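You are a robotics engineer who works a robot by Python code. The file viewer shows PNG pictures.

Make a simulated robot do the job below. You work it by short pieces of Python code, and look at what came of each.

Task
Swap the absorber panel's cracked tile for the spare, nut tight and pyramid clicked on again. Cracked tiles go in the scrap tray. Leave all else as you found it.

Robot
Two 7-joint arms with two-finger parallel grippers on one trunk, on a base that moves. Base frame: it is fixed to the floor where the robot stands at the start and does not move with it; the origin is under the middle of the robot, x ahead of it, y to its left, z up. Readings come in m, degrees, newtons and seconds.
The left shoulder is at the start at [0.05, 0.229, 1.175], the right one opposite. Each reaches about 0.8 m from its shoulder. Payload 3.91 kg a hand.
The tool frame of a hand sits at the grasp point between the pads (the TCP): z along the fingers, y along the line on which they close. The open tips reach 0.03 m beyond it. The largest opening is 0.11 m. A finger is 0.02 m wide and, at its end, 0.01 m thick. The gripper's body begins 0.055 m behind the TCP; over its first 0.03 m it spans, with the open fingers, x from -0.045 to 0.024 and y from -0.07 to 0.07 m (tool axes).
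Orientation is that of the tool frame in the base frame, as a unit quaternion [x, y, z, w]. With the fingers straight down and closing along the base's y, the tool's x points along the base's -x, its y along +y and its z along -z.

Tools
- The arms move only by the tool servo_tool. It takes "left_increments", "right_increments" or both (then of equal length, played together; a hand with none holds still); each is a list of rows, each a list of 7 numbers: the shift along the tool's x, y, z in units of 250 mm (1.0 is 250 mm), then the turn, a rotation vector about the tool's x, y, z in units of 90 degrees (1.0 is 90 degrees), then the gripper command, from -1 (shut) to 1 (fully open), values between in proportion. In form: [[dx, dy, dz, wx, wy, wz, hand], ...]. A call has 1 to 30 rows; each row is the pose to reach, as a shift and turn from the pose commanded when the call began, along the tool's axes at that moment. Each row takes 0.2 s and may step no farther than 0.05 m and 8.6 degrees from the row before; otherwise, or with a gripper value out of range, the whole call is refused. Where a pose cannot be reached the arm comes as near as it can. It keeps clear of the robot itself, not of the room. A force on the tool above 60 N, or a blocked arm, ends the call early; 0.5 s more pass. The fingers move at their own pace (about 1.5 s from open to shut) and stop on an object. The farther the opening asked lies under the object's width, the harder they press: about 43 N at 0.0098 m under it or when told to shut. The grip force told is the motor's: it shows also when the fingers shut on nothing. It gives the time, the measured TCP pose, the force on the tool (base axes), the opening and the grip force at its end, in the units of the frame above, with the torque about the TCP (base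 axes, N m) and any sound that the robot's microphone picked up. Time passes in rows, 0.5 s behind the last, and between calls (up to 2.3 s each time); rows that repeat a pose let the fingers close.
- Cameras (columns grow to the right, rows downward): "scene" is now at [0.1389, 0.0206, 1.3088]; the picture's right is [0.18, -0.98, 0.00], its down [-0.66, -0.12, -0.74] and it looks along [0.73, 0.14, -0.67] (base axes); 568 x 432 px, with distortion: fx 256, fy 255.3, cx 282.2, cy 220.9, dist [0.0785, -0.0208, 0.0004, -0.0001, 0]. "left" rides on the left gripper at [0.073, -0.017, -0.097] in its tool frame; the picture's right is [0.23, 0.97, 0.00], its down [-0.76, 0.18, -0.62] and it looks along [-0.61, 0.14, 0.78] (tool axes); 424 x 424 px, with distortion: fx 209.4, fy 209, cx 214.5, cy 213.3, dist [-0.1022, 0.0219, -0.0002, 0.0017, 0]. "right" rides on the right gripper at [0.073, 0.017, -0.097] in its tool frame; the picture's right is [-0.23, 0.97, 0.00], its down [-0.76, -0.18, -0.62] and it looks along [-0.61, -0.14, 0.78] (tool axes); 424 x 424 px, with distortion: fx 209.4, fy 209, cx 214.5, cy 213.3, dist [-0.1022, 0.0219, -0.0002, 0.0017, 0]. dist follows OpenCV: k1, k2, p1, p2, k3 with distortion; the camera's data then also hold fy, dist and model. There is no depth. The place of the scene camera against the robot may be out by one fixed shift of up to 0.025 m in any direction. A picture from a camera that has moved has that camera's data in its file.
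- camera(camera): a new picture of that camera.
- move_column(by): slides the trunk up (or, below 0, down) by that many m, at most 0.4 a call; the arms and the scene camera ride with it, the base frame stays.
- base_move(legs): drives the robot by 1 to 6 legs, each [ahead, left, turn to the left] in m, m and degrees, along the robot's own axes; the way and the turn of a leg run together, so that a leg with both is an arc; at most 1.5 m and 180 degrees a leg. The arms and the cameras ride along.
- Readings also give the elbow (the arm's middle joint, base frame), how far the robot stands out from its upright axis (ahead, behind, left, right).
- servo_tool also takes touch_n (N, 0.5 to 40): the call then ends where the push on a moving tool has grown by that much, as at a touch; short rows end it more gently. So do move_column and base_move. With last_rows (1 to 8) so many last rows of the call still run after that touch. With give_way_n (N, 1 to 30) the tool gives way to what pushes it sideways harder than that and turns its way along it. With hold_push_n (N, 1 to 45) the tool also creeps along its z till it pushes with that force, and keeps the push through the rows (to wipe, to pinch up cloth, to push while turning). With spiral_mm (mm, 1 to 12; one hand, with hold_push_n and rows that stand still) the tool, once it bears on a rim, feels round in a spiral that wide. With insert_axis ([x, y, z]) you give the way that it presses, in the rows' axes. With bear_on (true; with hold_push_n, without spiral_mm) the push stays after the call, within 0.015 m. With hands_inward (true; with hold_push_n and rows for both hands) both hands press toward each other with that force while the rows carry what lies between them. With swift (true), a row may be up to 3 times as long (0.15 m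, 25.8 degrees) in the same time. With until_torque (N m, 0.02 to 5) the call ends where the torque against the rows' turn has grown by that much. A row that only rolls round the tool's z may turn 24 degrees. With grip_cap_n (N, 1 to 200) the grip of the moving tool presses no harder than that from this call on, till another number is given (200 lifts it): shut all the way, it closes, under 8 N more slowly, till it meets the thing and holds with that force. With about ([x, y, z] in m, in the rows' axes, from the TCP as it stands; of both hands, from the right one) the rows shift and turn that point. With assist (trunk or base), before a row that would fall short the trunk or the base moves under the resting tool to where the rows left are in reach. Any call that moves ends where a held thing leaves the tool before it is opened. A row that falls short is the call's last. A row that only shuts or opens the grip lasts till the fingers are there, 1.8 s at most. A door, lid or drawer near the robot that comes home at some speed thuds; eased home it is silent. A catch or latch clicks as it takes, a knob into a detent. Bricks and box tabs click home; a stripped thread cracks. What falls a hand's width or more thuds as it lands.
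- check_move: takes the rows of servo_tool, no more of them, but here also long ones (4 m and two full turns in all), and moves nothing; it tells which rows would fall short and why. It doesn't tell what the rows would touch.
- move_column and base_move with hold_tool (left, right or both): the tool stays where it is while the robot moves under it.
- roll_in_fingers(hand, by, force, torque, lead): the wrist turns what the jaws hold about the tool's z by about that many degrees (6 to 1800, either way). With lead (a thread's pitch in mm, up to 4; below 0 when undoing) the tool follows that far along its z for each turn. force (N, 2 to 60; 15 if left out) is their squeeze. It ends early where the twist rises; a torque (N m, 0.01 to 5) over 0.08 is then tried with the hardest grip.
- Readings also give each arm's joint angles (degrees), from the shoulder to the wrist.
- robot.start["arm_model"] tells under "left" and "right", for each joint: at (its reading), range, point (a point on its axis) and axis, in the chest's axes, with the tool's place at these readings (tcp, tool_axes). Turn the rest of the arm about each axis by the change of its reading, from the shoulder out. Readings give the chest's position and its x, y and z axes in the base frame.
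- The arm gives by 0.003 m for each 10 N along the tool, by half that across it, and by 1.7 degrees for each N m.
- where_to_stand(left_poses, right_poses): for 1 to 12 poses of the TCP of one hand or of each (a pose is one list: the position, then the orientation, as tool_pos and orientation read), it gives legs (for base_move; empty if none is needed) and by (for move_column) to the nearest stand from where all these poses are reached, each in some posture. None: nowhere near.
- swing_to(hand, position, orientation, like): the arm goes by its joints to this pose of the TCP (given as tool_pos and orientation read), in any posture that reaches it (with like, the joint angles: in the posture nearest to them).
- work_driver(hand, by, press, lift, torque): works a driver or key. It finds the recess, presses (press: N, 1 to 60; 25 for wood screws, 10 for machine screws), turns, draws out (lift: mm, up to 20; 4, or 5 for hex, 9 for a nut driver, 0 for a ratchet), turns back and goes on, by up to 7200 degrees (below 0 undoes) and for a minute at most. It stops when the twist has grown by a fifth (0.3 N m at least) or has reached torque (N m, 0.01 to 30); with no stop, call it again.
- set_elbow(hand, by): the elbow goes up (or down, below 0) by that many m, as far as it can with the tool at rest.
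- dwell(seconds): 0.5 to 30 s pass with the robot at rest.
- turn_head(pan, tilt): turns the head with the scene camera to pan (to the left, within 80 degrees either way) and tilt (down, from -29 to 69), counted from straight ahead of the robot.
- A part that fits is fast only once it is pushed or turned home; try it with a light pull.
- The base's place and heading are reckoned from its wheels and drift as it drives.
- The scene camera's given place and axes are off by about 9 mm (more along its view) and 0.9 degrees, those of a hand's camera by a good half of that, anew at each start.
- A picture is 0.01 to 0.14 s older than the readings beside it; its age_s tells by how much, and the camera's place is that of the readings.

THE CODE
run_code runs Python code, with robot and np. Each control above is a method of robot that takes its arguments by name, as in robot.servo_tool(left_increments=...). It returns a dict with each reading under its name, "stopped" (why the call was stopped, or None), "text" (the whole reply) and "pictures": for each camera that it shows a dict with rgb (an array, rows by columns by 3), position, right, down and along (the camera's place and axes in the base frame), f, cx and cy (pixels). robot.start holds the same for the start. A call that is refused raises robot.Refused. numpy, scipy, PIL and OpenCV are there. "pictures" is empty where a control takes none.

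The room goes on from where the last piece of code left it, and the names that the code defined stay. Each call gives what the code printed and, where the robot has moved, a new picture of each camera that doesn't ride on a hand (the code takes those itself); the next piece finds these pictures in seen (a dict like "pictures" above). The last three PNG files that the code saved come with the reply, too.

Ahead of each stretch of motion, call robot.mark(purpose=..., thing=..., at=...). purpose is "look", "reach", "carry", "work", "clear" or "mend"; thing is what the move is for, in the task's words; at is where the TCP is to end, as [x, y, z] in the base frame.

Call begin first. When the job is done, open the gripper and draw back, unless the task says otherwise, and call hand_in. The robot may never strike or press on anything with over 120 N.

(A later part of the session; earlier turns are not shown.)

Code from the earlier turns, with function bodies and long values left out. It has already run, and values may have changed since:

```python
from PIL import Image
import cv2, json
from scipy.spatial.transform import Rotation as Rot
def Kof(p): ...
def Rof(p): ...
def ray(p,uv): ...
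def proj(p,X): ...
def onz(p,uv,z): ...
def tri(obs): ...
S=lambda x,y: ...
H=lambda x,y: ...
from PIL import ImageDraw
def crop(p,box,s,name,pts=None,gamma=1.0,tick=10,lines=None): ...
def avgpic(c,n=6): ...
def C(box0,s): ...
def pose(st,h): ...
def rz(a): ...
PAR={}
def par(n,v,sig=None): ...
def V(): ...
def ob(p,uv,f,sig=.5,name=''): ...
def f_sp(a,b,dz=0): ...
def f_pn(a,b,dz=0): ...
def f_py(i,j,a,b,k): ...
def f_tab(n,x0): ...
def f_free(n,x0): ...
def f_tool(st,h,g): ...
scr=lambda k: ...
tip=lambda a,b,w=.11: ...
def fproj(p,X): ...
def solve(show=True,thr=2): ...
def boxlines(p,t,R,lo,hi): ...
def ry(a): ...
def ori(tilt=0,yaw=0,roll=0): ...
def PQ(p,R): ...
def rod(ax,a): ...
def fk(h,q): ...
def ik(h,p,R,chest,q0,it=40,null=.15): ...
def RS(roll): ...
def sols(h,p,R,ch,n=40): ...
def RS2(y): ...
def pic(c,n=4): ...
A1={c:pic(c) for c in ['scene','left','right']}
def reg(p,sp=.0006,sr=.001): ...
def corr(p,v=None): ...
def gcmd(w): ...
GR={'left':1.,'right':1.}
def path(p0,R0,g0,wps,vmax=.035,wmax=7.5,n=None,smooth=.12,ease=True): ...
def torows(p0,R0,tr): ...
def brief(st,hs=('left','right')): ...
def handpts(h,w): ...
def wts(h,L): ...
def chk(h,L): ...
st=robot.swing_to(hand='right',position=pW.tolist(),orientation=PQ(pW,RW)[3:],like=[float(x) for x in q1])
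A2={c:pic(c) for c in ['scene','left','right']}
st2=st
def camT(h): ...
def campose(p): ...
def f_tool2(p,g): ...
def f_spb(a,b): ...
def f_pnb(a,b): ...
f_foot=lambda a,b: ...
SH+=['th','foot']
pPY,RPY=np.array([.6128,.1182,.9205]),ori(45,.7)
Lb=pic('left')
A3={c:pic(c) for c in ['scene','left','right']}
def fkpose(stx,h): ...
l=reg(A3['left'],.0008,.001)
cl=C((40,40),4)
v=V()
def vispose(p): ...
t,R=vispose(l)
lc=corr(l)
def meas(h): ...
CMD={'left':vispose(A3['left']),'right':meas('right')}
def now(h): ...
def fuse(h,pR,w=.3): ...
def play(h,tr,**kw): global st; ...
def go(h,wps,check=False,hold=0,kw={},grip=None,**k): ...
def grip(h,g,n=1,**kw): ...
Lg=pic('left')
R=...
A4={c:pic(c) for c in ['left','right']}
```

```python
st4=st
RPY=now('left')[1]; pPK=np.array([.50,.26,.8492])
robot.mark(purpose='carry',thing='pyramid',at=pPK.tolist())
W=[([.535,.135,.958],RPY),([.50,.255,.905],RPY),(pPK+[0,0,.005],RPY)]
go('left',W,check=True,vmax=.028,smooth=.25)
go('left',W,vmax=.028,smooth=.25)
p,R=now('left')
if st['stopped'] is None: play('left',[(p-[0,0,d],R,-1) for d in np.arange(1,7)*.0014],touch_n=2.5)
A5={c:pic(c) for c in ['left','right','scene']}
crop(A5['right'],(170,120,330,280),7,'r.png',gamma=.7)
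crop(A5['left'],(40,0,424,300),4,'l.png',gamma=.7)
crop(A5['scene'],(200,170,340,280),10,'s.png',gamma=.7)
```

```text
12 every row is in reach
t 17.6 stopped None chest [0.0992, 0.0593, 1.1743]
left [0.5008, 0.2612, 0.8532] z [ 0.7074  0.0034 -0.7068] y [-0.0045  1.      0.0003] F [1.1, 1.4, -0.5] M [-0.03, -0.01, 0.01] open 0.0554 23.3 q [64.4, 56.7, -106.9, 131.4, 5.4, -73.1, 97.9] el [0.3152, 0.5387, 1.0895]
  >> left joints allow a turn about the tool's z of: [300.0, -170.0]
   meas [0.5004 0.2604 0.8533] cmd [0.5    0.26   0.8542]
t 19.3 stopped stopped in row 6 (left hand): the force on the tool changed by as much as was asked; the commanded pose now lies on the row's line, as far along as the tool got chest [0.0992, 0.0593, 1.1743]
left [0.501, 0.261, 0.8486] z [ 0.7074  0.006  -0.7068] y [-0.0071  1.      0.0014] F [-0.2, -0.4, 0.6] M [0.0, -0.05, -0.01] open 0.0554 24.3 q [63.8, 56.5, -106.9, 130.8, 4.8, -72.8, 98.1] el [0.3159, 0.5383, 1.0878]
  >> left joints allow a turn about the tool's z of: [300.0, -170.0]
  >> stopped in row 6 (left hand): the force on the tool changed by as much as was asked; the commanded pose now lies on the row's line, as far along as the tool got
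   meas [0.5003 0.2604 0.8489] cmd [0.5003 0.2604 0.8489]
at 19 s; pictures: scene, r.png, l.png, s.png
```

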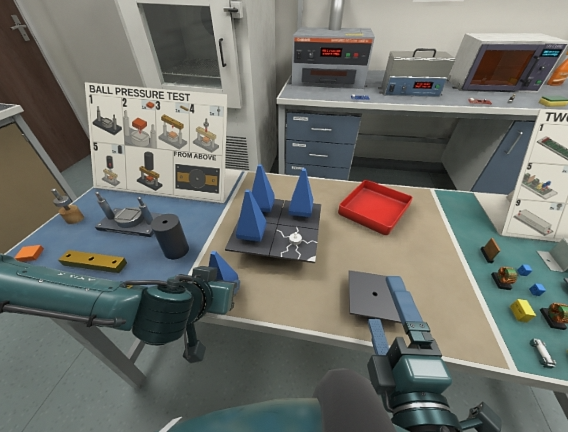

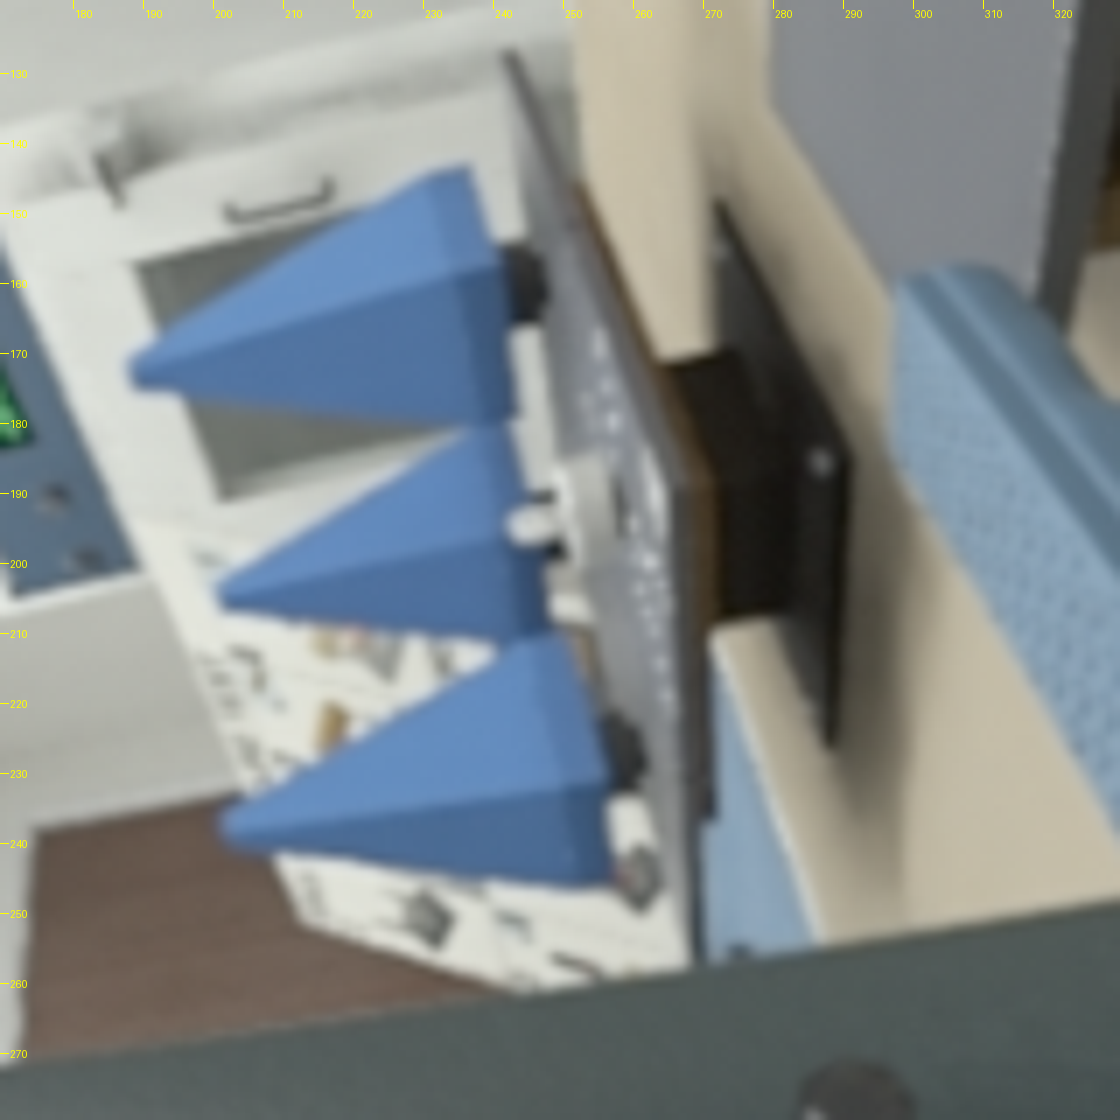

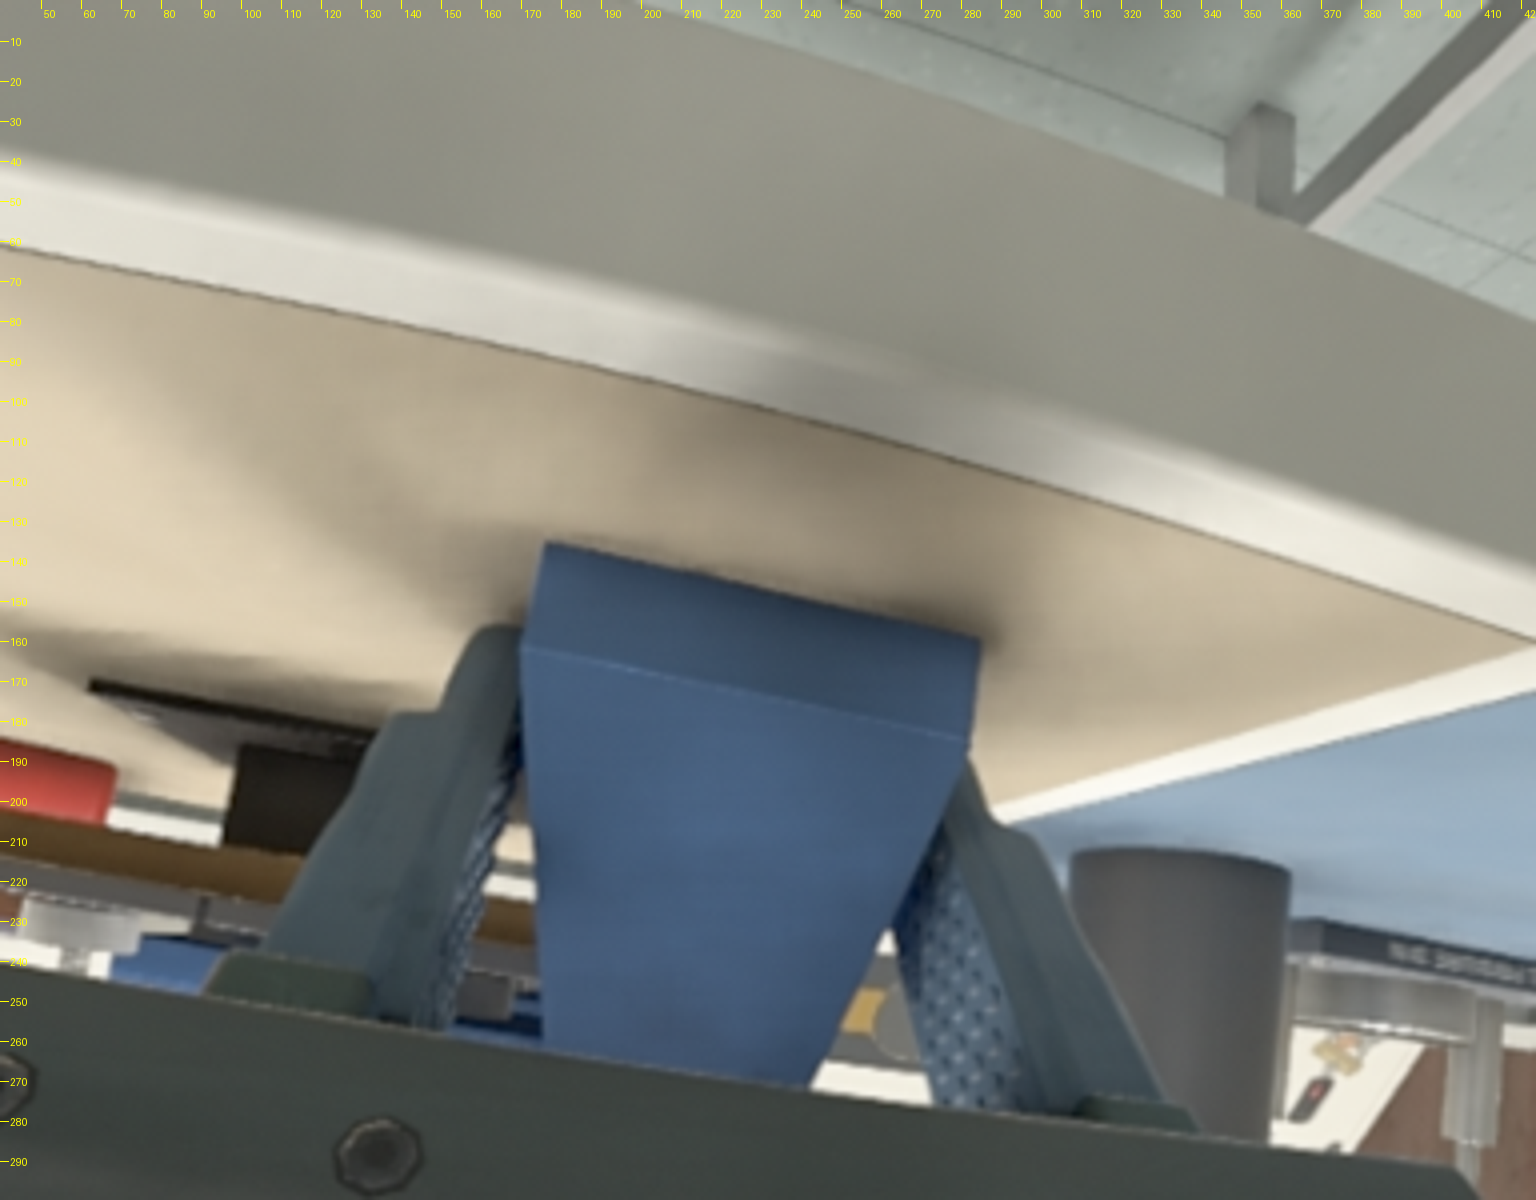

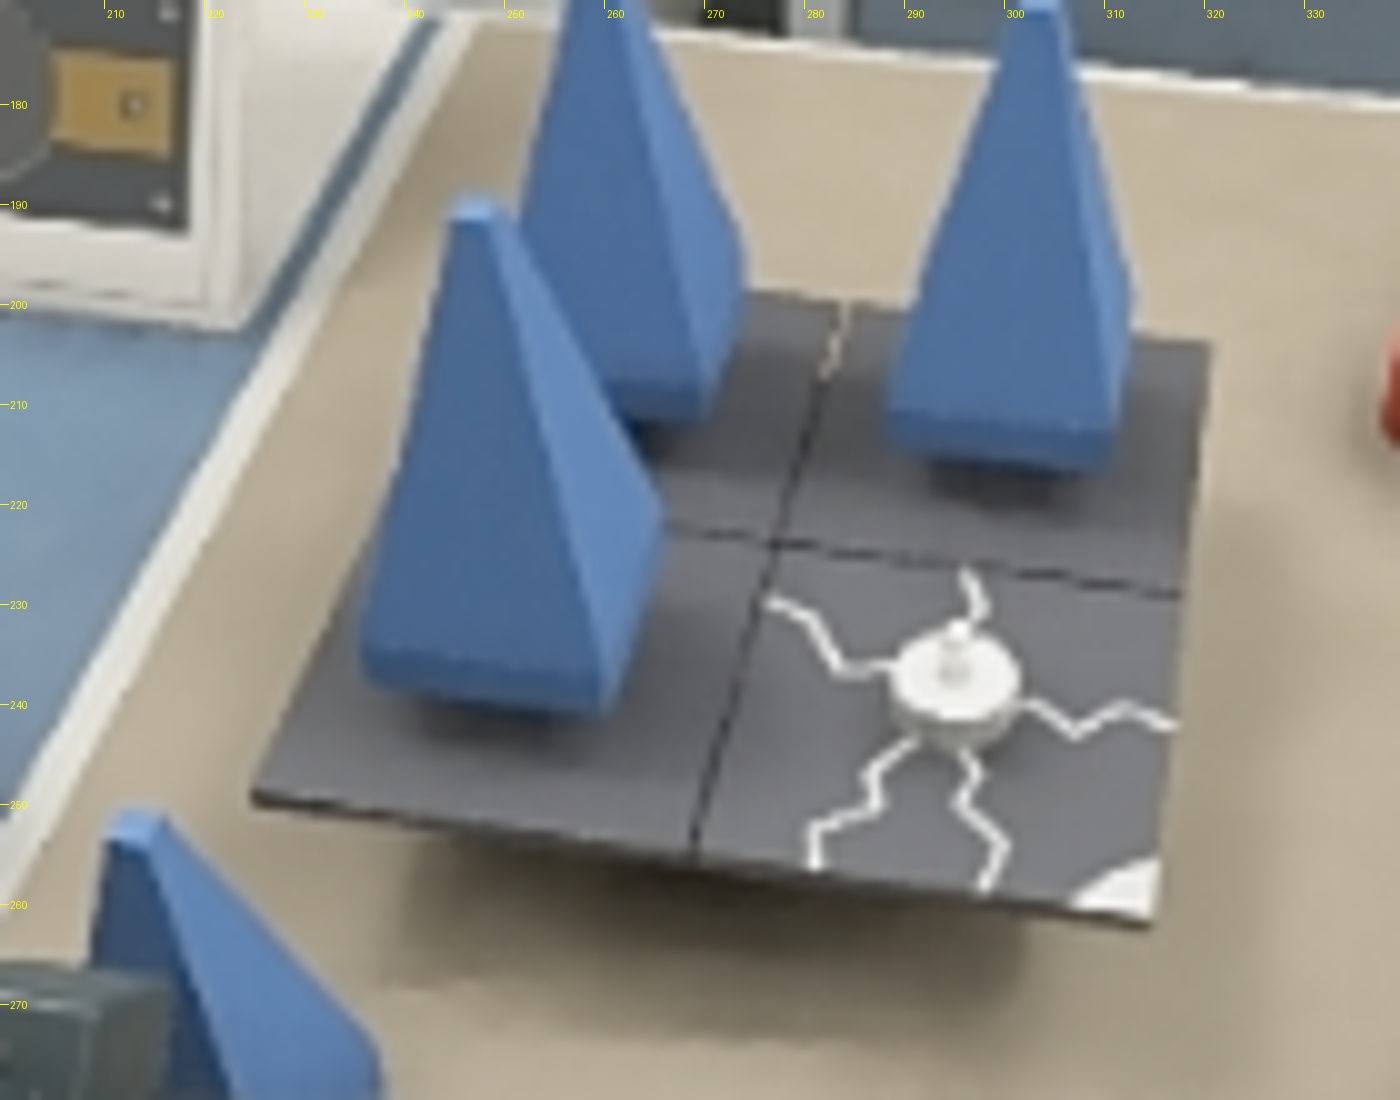

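```python
park=now('left'); st5=st
l=reg(A4['left'],.0008,.001); cl=C((40,0),4)
for p,uv,f,n in [(l,cl(1286,207),f_pn(-1,0),'pNM'),(l,cl(936,554),f_pn(0,0),'pC'),(l,cl(503,453),f_pn(0,-1),'pMR'),(l,cl(1293,462),f_py(-1,1,-1,-1,1),'B'),(l,cl(1291,542),f_py(-1,1,-1,-1,2),'C'),(l,cl(1077,600),f_py(-1,1,1,-1,1),'B')]: ob(p,uv,f,.5,n)
for k,(a,b) in enumerate([((731,135),(681,248)),((793,224),(750,319)),((757,271),(716,352)),((929,239),(897,340)),((1057,208),(1036,324)),((614,313),(570,375)),((555,340),(509,390))]):
    n='cr%d'%k; par(n,[.61,.12]); f=(lambda n:lambda v:np.r_[v[n],v['panel'][2]])(n); ob(l,cl(*a),f,.5,n); ob(A3['left'],C((40,40),4)(*b),f,.5,n)
solve(show=['panel','zt','pyr',l['n']]); v=V(); stud=f_py(-1,-1,0,0,1)(v); print(stud,vispose(l)[0])
def rect(p,c,z,half=.03,n=600,gamma=.8):
    g=np.linspace(half,-half,n); X,Y=np.meshgrid(g,g,indexing='ij'); Q=np.c_[c[0]+X.ravel(),c[1]+Y.ravel(),np.full(n*n,z)]
    uv=proj(corr(p),Q).reshape(n,n,2).astype(np.float32); a=cv2.remap(p['rgb'].astype(np.float32),uv[...,0],uv[...,1],cv2.INTER_CUBIC)
    im=Image.fromarray((255*(np.clip(a,0,255)/255)**gamma).astype(np.uint8)); d=ImageDraw.Draw(im); m=(n-1)/2
    d.line([(m-8,m),(m+8,m)],fill='red'); d.line([(m,m-8),(m,m+8)],fill='red'); return im,d,lambda x,y:(m-(y-c[1])/half*m,m-(x-c[0])/half*m)
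ims=[]
for z in [.8765,.8895]:
    im,d,T=rect(l,stud,z,.025,700,1.3); d.line([T(stud[0]+.015*np.cos(a),stud[1]+.015*np.sin(a)) for a in np.linspace(0,6.3,80)],fill='lime'); ims.append(np.array(im))
Image.fromarray(np.hstack(ims)).save('n.png'); crop(l,(200,65,265,135),14,'n2.png',gamma=1.2)
def boxes(h,w):
    sy=-1 if h=='left' else 1
    return {'f+':([-.01,w/2,-.055],[.01,w/2+.015,.03]),'f-':([-.01,-w/2-.015,-.055],[.01,-w/2,.03]),'body':([-.025,-.057,-.103],[.025,.057,-.055]),'con':([-.046,-.025,-.11],[-.02,.025,-.06]),'cam':([.045,min(0,sy*.038),-.135],[.103,max(0,sy*.038),-.085]),'wrist':([-.045,-.045,-.24],[.045,.045,-.103])}
def pyrpts(c,z0):
    out=[]
    for z in np.linspace(0,.115,24):
        w=.028 if z<.013 else .028-(z-.013)/.102*.024
        for u in np.linspace(-w,w,7): out+= [[u,w,z],[u,-w,z],[w,u,z],[-w,u,z]]
    return np.array(out)+[c[0],c[1],z0]
OBST={'NL':pyrpts(f_py(-1,1,0,0,1)(v),.8907),'FR':pyrpts(f_py(1,-1,0,0,1)(v),.8907),'FL':pyrpts(f_py(1,1,0,0,1)(v),.8907),'park':pyrpts(park[0]+[.0142,0,0],.82)}
def clear(h,tr,extra={}):
    res={}
    for i,(p,R,g) in enumerate(tr):
        for bn,(lo,hi) in {**boxes(h,(g+1)*.055),**extra}.items():
            for on,Q in OBST.items():
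                q=(Q-p)@R; d=np.linalg.norm(np.maximum(0,np.maximum(np.array(lo)-q,q-np.array(hi))),axis=1).min()
                if on not in res or d<res[on][0]: res[on]=(round(float(d),4),i,bn)
    print(res)
for y in range(-75,150,15): print(y,end=' '); clear('left',[(np.r_[stud[:2],.9075],ori(0,y),gcmd(.04))])
```

```text
zt [0.8199] +- [0.0007]
panel [0.6771 0.1696 0.8751 0.6473] +- [0.0006 0.0005 0.0006 0.1054]
pyr [0.0278 0.0155 0.0286 0.1303] +- [0.0001 0.0002 0.0002 0.0004]
n14 [ 0.0005  0.0002  0.0004 -0.0002  0.0001  0.0001] +- [0.0004 0.0004 0.0005 0.001  0.0009 0.001 ]
  res 106 right b [-1.5 -0.4]
  res 108 right b [-2.  -0.4]
  res 146 right pNR [-1.5  1.3]
  res 150 right b [ 1.5 -0.4]
  res 156 left pNMb [0.  0.9]
cost 87.9758326593419 208
[0.6267 0.1181 0.8907] [0.6127 0.1177 0.9598]
-75 {'NL': (0.0161, 0, 'cam'), 'FR': (0.0255, 0, 'body'), 'FL': (0.0596, 0, 'body'), 'park': (0.0877, 0, 'cam')}
-60 {'NL': (0.0383, 0, 'cam'), 'FR': (0.0252, 0, 'body'), 'FL': (0.0599, 0, 'body'), 'park': (0.0913, 0, 'cam')}
-45 {'NL': (0.03, 0, 'body'), 'FR': (0.0295, 0, 'body'), 'FL': (0.0636, 0, 'body'), 'park': (0.0941, 0, 'cam')}
-30 {'NL': (0.0253, 0, 'body'), 'FR': (0.0357, 0, 'con'), 'FL': (0.0604, 0, 'body'), 'park': (0.1059, 0, 'cam')}
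-15 {'NL': (0.0256, 0, 'body'), 'FR': (0.037, 0, 'con'), 'FL': (0.0593, 0, 'body'), 'park': (0.1225, 0, 'f+')}
0 {'NL': (0.0299, 0, 'body'), 'FR': (0.0418, 0, 'con'), 'FL': (0.0661, 0, 'body'), 'park': (0.1171, 0, 'f+')}
15 {'NL': (0.0255, 0, 'body'), 'FR': (0.037, 0, 'con'), 'FL': (0.0697, 0, 'con'), 'park': (0.1145, 0, 'f+')}
30 {'NL': (0.0252, 0, 'body'), 'FR': (0.0356, 0, 'con'), 'FL': (0.0718, 0, 'con'), 'park': (0.1149, 0, 'f+')}
45 {'NL': (0.0295, 0, 'body'), 'FR': (0.03, 0, 'body'), 'FL': (0.0757, 0, 'con'), 'park': (0.1146, 0, 'f+')}
60 {'NL': (0.0357, 0, 'con'), 'FR': (0.0253, 0, 'body'), 'FL': (0.0723, 0, 'con'), 'park': (0.1146, 0, 'f+')}
75 {'NL': (0.037, 0, 'con'), 'FR': (0.0256, 0, 'body'), 'FL': (0.0696, 0, 'con'), 'park': (0.1177, 0, 'f+')}
90 {'NL': (0.0418, 0, 'con'), 'FR': (0.0299, 0, 'body'), 'FL': (0.0672, 0, 'body'), 'park': (0.1234, 0, 'f+')}
105 {'NL': (0.037, 0, 'con'), 'FR': (0.0255, 0, 'body'), 'FL': (0.0596, 0, 'body'), 'park': (0.1276, 0, 'con')}
120 {'NL': (0.0356, 0, 'con'), 'FR': (0.0252, 0, 'body'), 'FL': (0.0599, 0, 'body'), 'park': (0.1317, 0, 'con')}
135 {'NL': (0.03, 0, 'body'), 'FR': (0.0235, 0, 'cam'), 'FL': (0.0636, 0, 'body'), 'park': (0.132, 0, 'con')}
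at 19 s; pictures: n.png, n2.png
```

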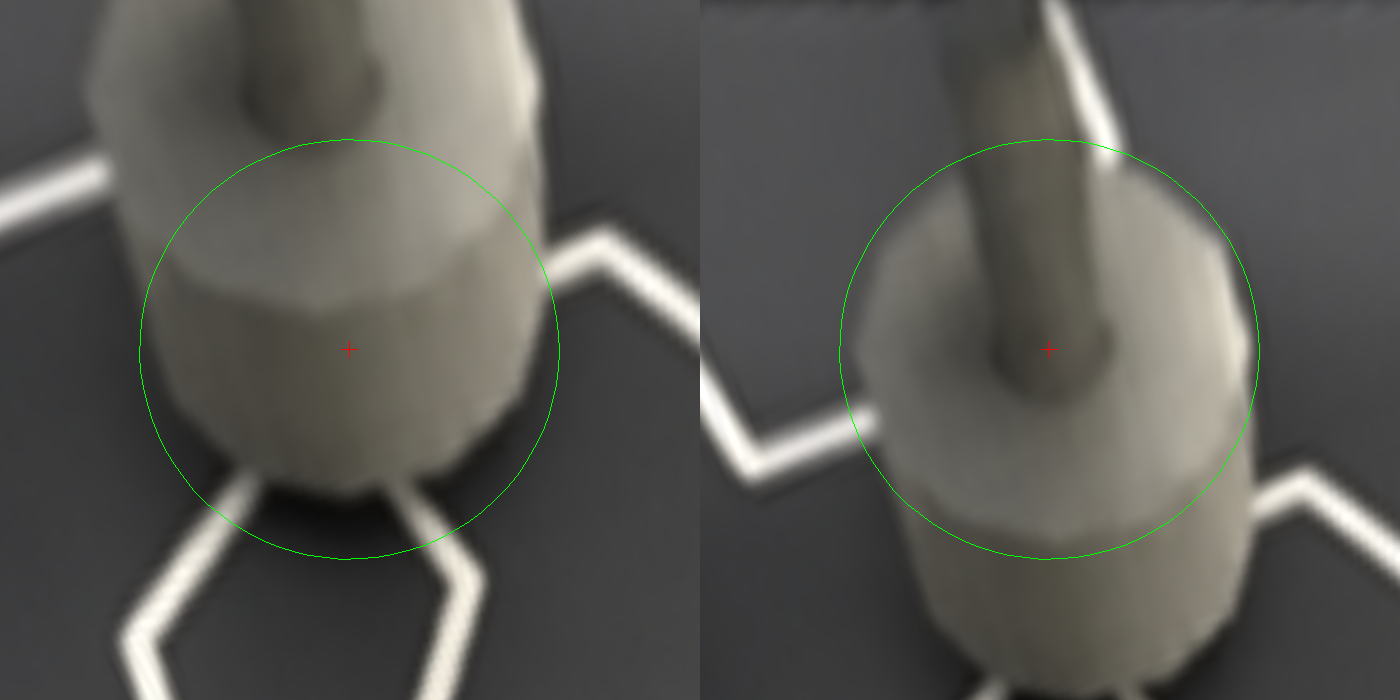

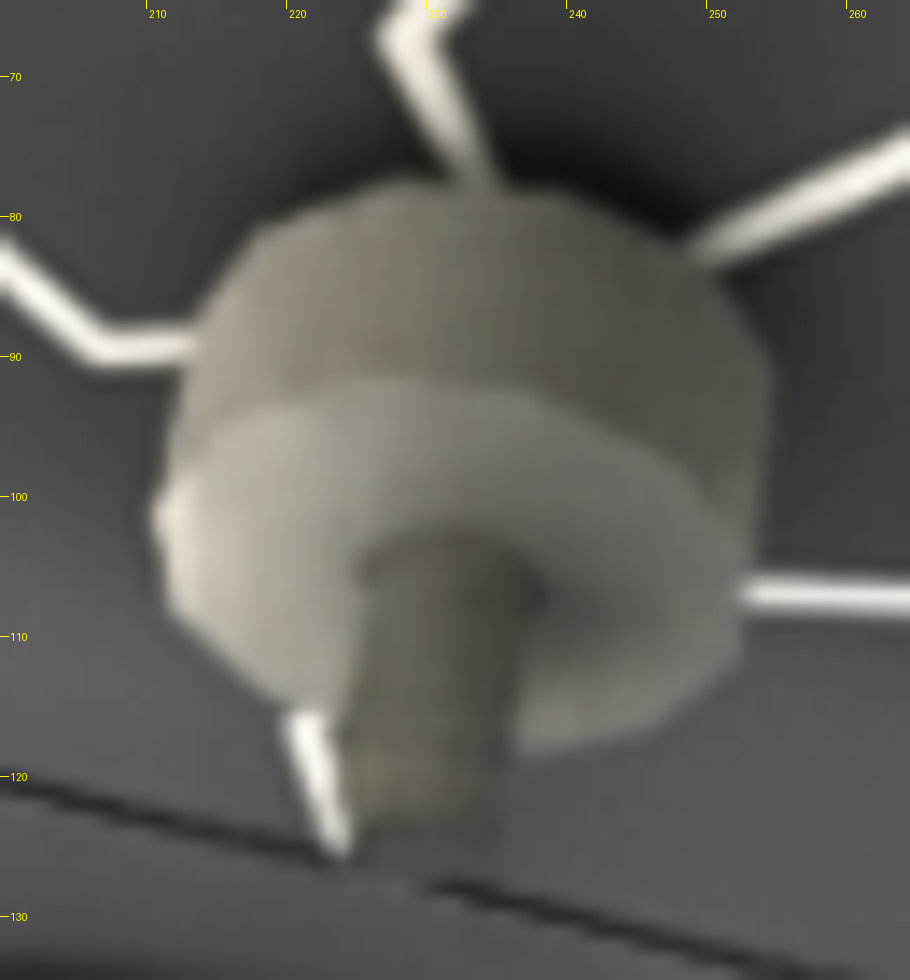

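```python
nut=np.array([.6268,.1179]); RN=ori(0,15.6); p,R=now('left'); g1=gcmd(.082)
tr=[(p,R,g1)]+path(p,R,g1,[(p+[-.022,0,.06],R,g1),(p+[-.012,-.008,.135],ori(38,2),g1),([.565,.125,.995],ori(12,12),gcmd(.055)),([*nut,.96],RN,gcmd(.042)),([*nut,.935],RN,gcmd(.042))],vmax=.03,smooth=.14)
clear('left',tr); clear('left',tr[5:]); c=robot.check_move(left_increments=torows(p,R,tr))['text']; print(len(tr),c)
if c.startswith('every'):
    robot.mark(purpose='reach',thing='nut',at=[*map(float,nut),.935])
    play('left',tr)
A6={c:pic(c) for c in ['left','right']}; st6=st
crop(A6['right'],(170,120,330,280),7,'r.png',gamma=.7)
crop(A6['left'],(40,0,424,300),4,'l.png',gamma=.9)
```

```text
{'NL': (0.0319, 15, 'body'), 'FR': (0.0433, 15, 'con'), 'FL': (0.0784, 15, 'con'), 'park': (0.0128, 0, 'f-')}
{'NL': (0.0319, 10, 'body'), 'FR': (0.0433, 10, 'con'), 'FL': (0.0784, 10, 'con'), 'park': (0.0206, 2, 'f+')}
16 every row is in reach
t 23.2 stopped None chest [0.0992, 0.0594, 1.1748]
left [0.6267, 0.1181, 0.9358] z [-0.0057 -0.0028 -1.    ] y [-0.2713  0.9625 -0.0012] F [0.3, 0.0, 0.1] M [0.01, 0.02, 0.02] open 0.0432 0.0 q [80.6, 16.8, -84.5, 74.3, 80.9, -90.2, 72.8] el [0.4491, 0.3635, 1.1296]
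  >> left joints allow a turn about the tool's z of: [240.0, -100.0]
   meas [0.6267 0.1176 0.9355] cmd [0.6268 0.1178 0.9351]
at 23 s; pictures: scene, r.png, l.png
```

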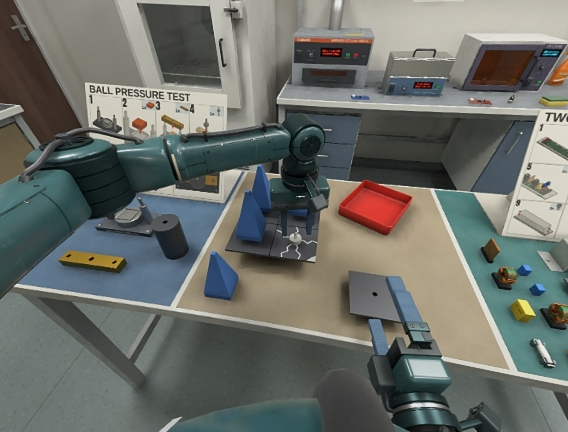

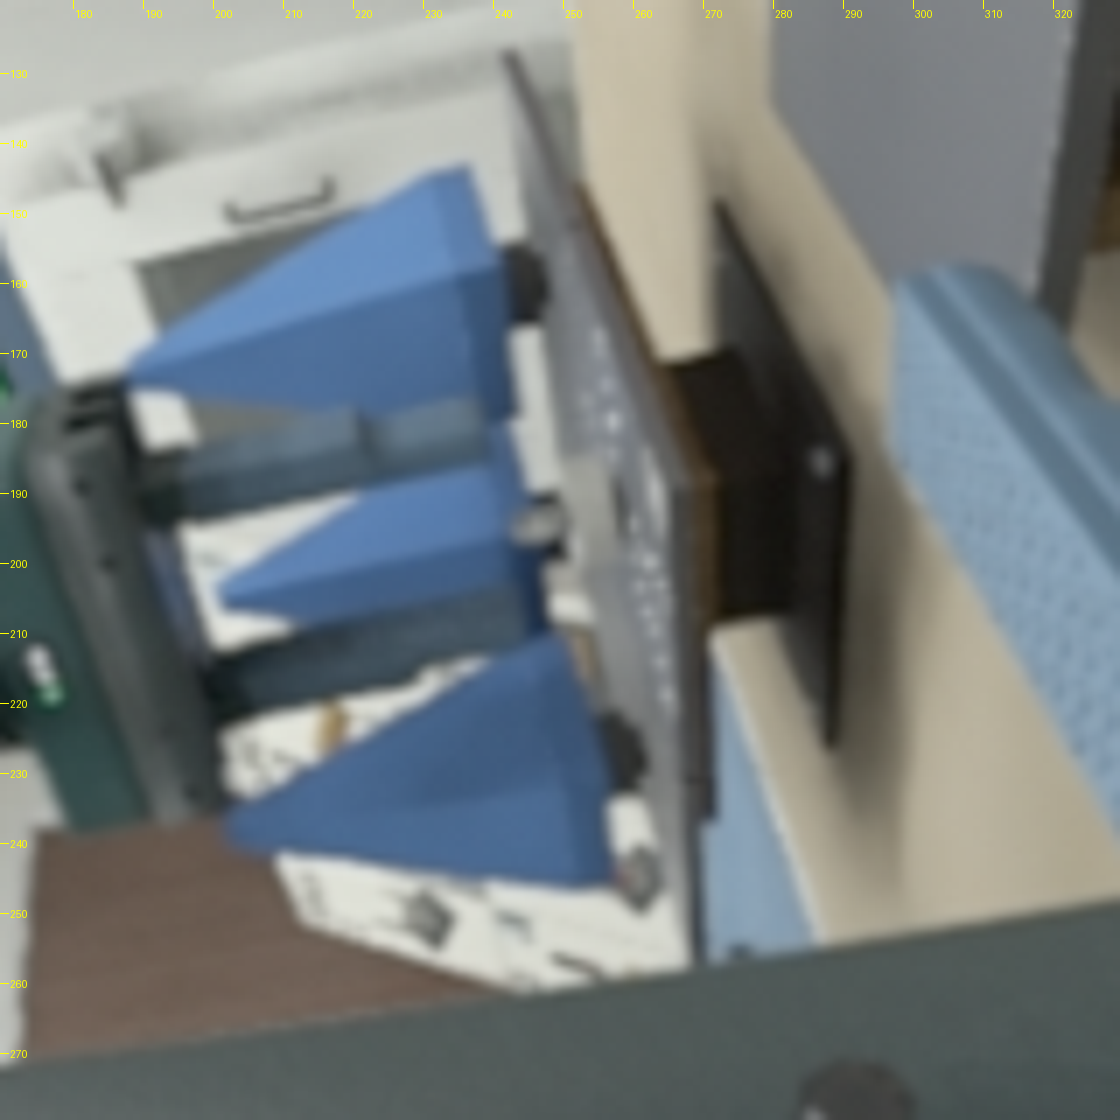

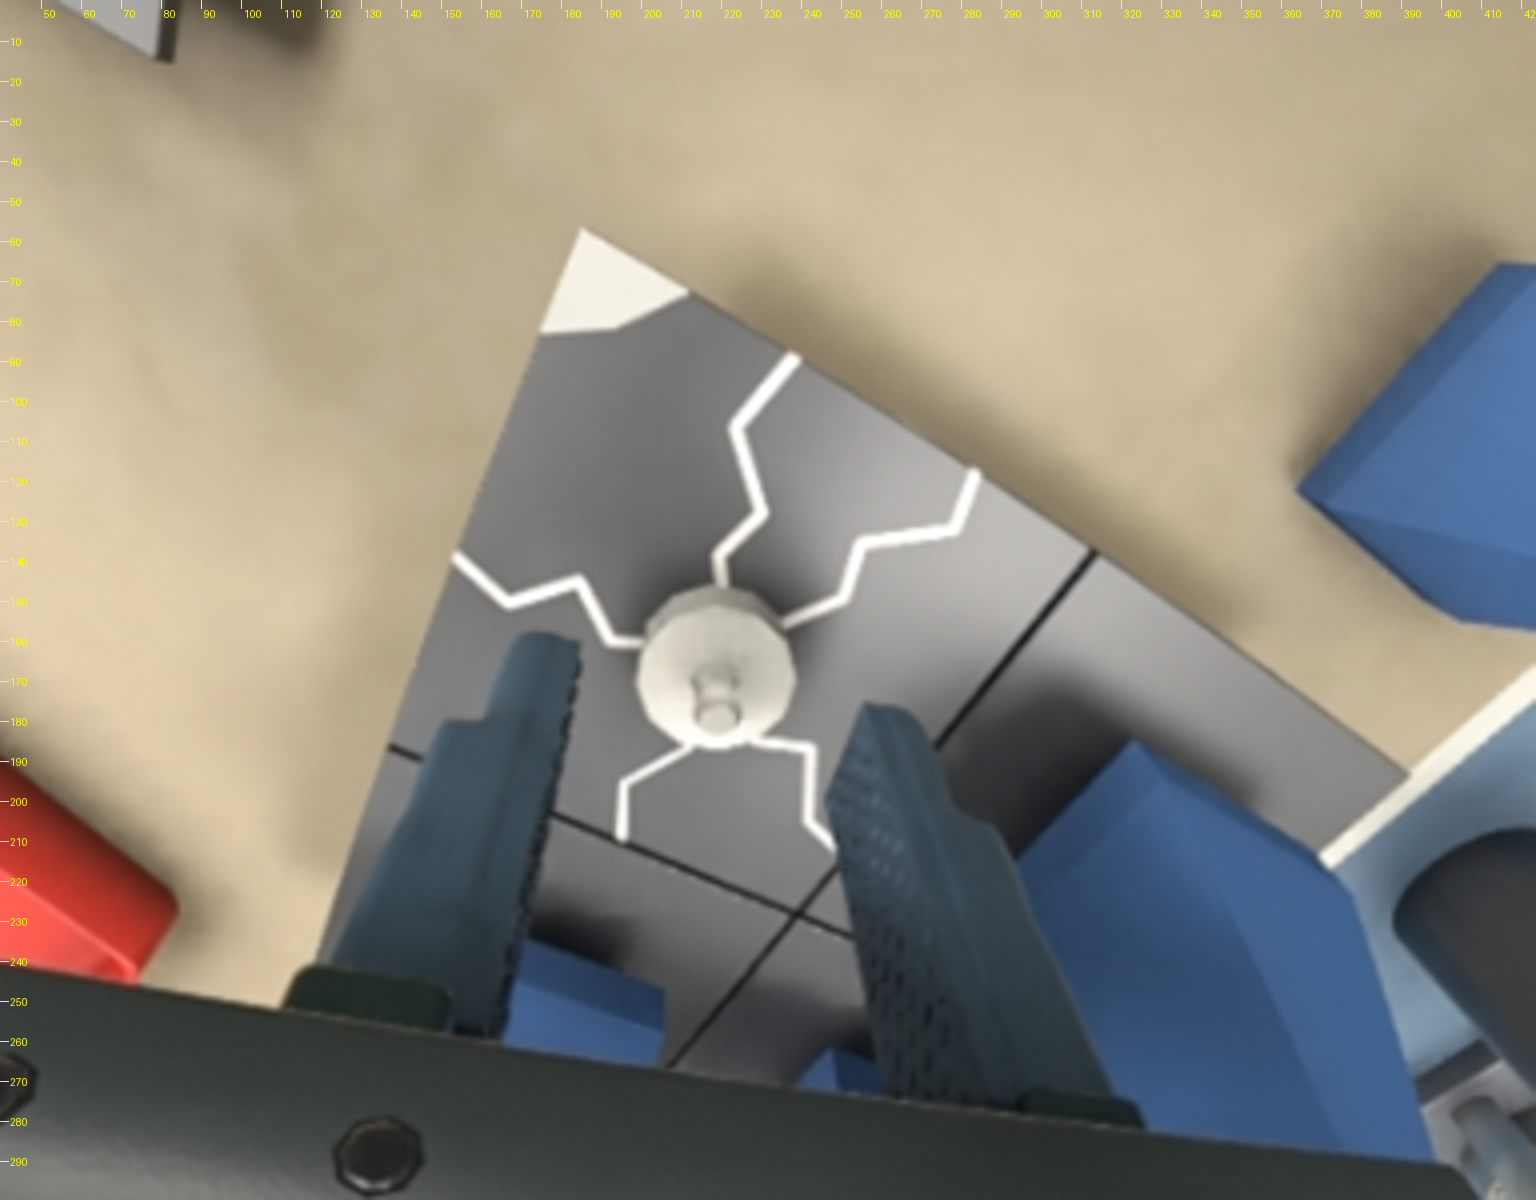

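```python
def setpose(p,pR):
    tc,Rc=camT(p['cam']); p['position']=pR[0]+pR[1]@tc; p['right'],p['down'],p['along']=(pR[1]@Rc).T; return p
print(now('left')[1],meas('left')[1])
l=reg(setpose(A6['left'],((now('left')[0]+meas('left')[0])/2,campose(A6['left'])[1])),.0005,.001); cl=C((40,0),4)
for p,uv,f,n in [(l,cl(1095,551),f_pn(-1,0),'pNM'),(l,cl(797,914),f_pn(0,0),'pC'),(l,cl(388,747),f_pn(0,-1),'pMR'),(l,cl(582,227),f_pn(-1,-1),'pNR'),(l,cl(1411,774),f_pn(-1,1),'pNL'),(l,cl(1134,739),f_py(-1,1,-1,-1,1),'B'),(l,cl(664,988),f_py(1,-1,-1,1,1),'B'),(l,cl(155,59),f_sp(1,1),'sFL'),(l,cl(174,64),f_spb(1,1),'sFLb')]: ob(p,uv,f,.5,n)
for k,a in enumerate([(736,428),(763,513),(718,556),(862,543),(954,529),(579,581),(510,603)]): ob(l,cl(*a),(lambda n:lambda v:np.r_[v[n],v['panel'][2]])('cr%d'%k),.5,'cr')
ob(l,cl(716,677),f_free('nuttop',[.627,.118,.89]),.6,'nut'); ob(A4['left'],cl(769,422),f_free('nuttop',0),.6,'nut'); ob(A1['scene'],C((200,170),10)(955,675),f_free('nuttop',0),.5,'nut')
ob(l,cl(717,717),f_free('peg',[.627,.118,.90]),.6,'nut'); ob(A1['scene'],C((200,170),10)(958,629),f_free('peg',0),.5,'nut'); ob(A2['right'],C((170,120),7)(509,528),f_free('peg',0),.5,'nut')
solve(show=SH+['nuttop','peg',l['n']]); v=V(); stud=f_py(-1,-1,0,0,1)(v); print(stud,vispose(l)[0])
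t,R=vispose(l); print('nut in tool',R.T@(v['nuttop']-t),R.T@(stud-t))
im,d,T=rect(l,stud,v['nuttop'][2],.025,700,1.3); d.line([T(stud[0]+.014*np.cos(a),stud[1]+.014*np.sin(a)) for a in np.radians(np.arange(13)*30+.6)],fill='lime'); im.save('n.png')
```

```text
[[-0.963  -0.2695 -0.0013]
 [-0.2695  0.963  -0.001 ]
 [ 0.0015 -0.0006 -1.    ]] [[-0.9626 -0.2708 -0.0043]
 [-0.2708  0.9626 -0.0035]
 [ 0.0051 -0.0022 -1.    ]]
scene [ 0.0037  0.0143 -0.0108  0.0006  0.0016 -0.0039] +- [0.0009 0.001  0.001  0.002  0.002  0.0013]
left [-0.0026 -0.0003  0.0113 -0.0061  0.0043  0.0006] +- [0.0003 0.0005 0.0006 0.0014 0.0015 0.001 ]
right [-0.0027 -0.0024 -0.0038 -0.0053  0.0034 -0.0012] +- [0.0004 0.0005 0.0007 0.0015 0.0014 0.0014]
zt [0.8199] +- [0.0006]
T [0.0993] +- [0.0002]
spare [ 0.5396 -0.0562  0.8501  0.5933] +- [0.0006 0.0005 0.0006 0.1293]
panel [0.6768 0.1698 0.8752 0.6532] +- [0.0005 0.0005 0.0005 0.0946]
gap [0.0025] +- [0.0002]
tip [0.0093 0.029 ] +- [0.0004 0.0007]
pyr [0.0277 0.0154 0.0285 0.1303] +- [0.0001 0.0002 0.0002 0.0004]
drift [ 0.0001 -0.0001  0.0207] +- [0.0007 0.0009 0.0745]
th [0.0056] +- [0.0001]
foot [0.0594] +- [0.0002]
n15 [-0.0002 -0.     -0.0002  0.      0.      0.0003] +- [0.0003 0.0004 0.0004 0.0009 0.0009 0.0009]
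nuttop [0.6263 0.1181 0.8888] +- [0.0009 0.0005 0.001 ]
peg [0.6255 0.1177 0.9048] +- [0.0008 0.0006 0.001 ]
  res 18 scene pFM [ 0.6 -0.6]
  res 106 right b [-1.5 -0.5]
  res 108 right b [-2.  -0.4]
  res 146 right pNR [-1.6  1.4]
  res 150 right b [ 1.5 -0.3]
  res 156 left pNMb [0.  0.9]
cost 96.5155413629287 230
[0.6265 0.1182 0.8907] [0.6267 0.1174 0.9354]
nut in tool [0.     0.0009 0.0466] [-0.0002  0.001   0.0448]
at 23 s; pictures: n.png
```

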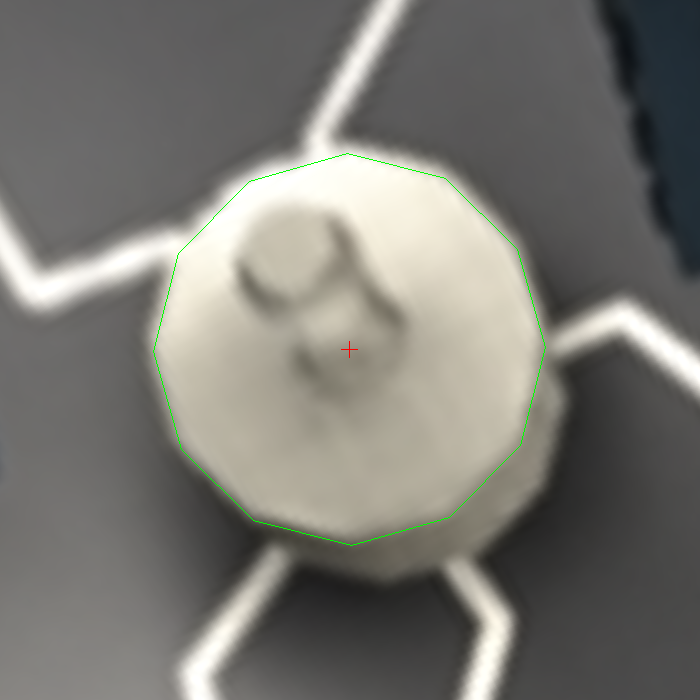

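```python
CMD['left']=vispose(A6['left']); nut=np.array([.6265,.1182]); pN=np.r_[nut,.9085]
robot.mark(purpose='reach',thing='nut',at=pN.tolist())
go('left',[(pN,RN,gcmd(.038))],n=4)
grip('left',-1,2,grip_cap_n=40)
Ln0=pic('left')
if abs(st['left_opening']-.027)<.004 and np.linalg.norm(st['left_force'])<8:
    robot.mark(purpose='work',thing='nut',at=pN.tolist())
    p,R=now('left'); play('left',[(p,R@rz(-a),-1) for a in [1,2.5,4]],until_torque=1.0)
Ln1=pic('left'); crop(Ln1,(130,110,300,270),6,'l.png')
```

```text
t 24.3 stopped None chest [0.0993, 0.0594, 1.1748]
left [0.6266, 0.1177, 0.9095] z [ 0.0023 -0.0017 -1.    ] y [-0.2694  0.963  -0.0023] F [0.0, -0.5, -0.2] M [0.0, 0.0, 0.03] open 0.0373 0.0 q [78.1, 16.8, -85.5, 74.0, 78.6, -87.5, 72.6] el [0.4473, 0.3608, 1.1122]
  >> left joints allow a turn about the tool's z of: [240.0, -100.0]
   meas [0.6265 0.1177 0.909 ] cmd [0.6265 0.1181 0.9086]
t 25.3 stopped None chest [0.099, 0.0593, 1.1748]
left [0.6266, 0.1175, 0.9095] z [ 0.0014  0.0042 -1.    ] y [-0.2675  0.9636  0.0037] F [-3.1, 0.0, -0.1] M [0.06, -0.02, 0.0] open 0.0262 43.3 q [78.1, 16.5, -85.7, 73.6, 78.5, -87.9, 72.6] el [0.446, 0.3564, 1.1137]
  >> left_mean force: [-1.48, -0.22, 0.0]
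  >> right_mean force: [-0.17, 0.06, 0.27]
  >> left joints allow a turn about the tool's z of: [240.0, -100.0]
   meas [0.6265 0.1177 0.909 ] cmd [0.6265 0.1181 0.9086]
t 26.1 stopped None chest [0.099, 0.0593, 1.1748]
left [0.6266, 0.1174, 0.9095] z [ 0.003   0.0066 -1.    ] y [-0.3237  0.9461  0.0053] F [-2.2, 0.0, -0.6] M [-0.03, 0.0, -0.05] open 0.0262 42.9 q [78.0, 16.4, -85.4, 73.5, 78.3, -88.1, 75.8] el [0.4455, 0.3588, 1.114]
  >> left joints allow a turn about the tool's z of: [240.0, -100.0]
   meas [0.6267 0.1171 0.9089] cmd [0.6265 0.1181 0.9086]
at 26 s; pictures: scene, l.png
```

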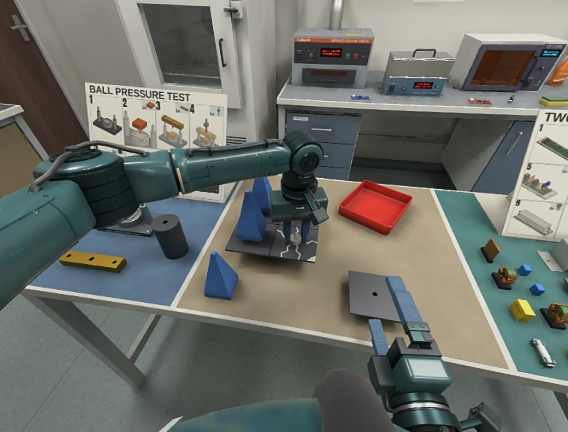

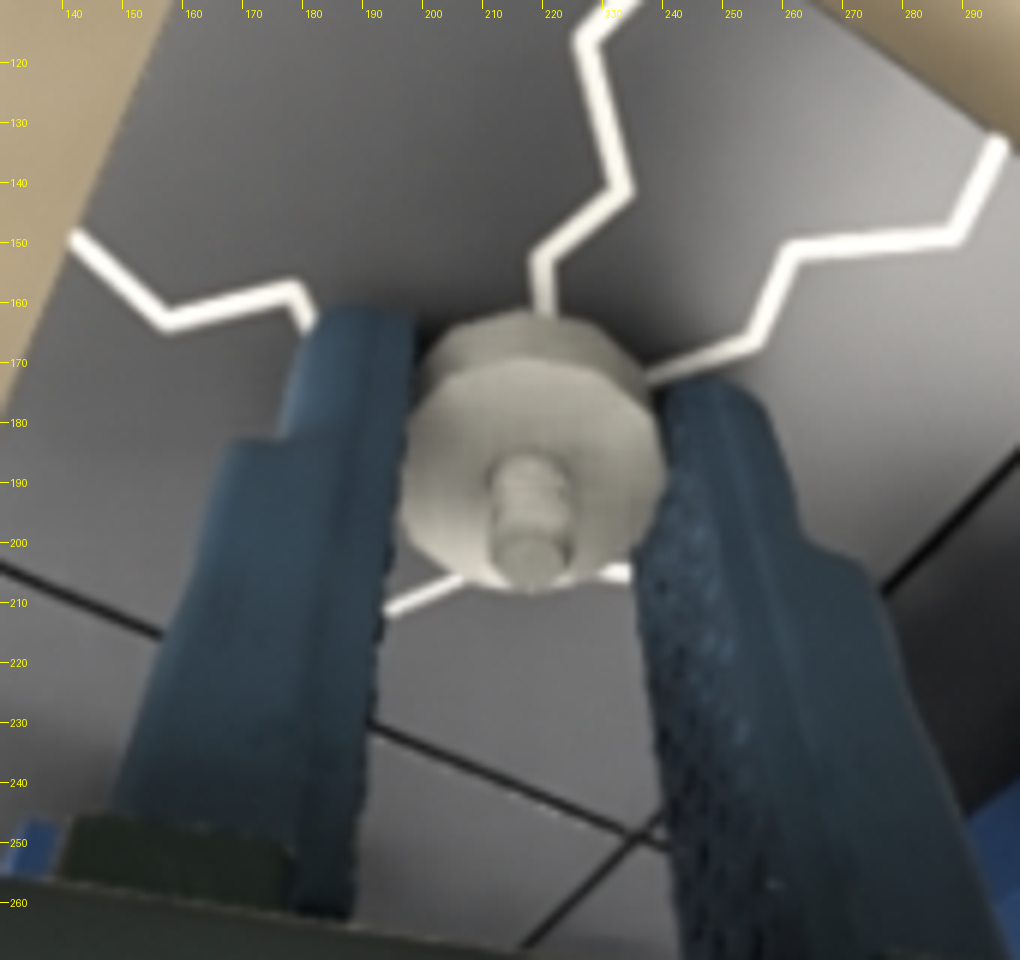

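```python
st=robot.roll_in_fingers(hand='left',by=-360,force=20,torque=.4,lead=-1.25); brief(st,['left']); print(meas('left'))
Ln2=pic('left'); crop(Ln2,(130,110,300,270),6,'l.png'); crop(pic('right'),(210,150,300,240),10,'r.png',gamma=.7)
```

```text
t 41.9 stopped None chest [0.0993, 0.0593, 1.1749]
left [0.6273, 0.119, 0.9127] z [-0.001   0.0059 -1.    ] y [-0.3352  0.9421  0.0059] F [0.8, 0.5, 0.7] M [-0.02, -0.04, -0.01] open 0.0414 0.1 q [65.5, 13.0, -64.2, 73.5, 60.9, -101.0, 71.9] el [0.4341, 0.3429, 1.0549]
  >> left_mean force: [-0.1, -0.11, -2.3]
  >> right_mean force: [0.01, -0.14, -0.23]
  >> fingers rolled: -360.0
  >> strokes: 3
(array([0.6268, 0.1181, 0.9127]), array([[-0.942 , -0.3357, -0.0019],
       [-0.3357,  0.9419,  0.0067],
       [-0.0005,  0.007 , -1.    ]]))
at 42 s; pictures: scene, l.png, r.png
```

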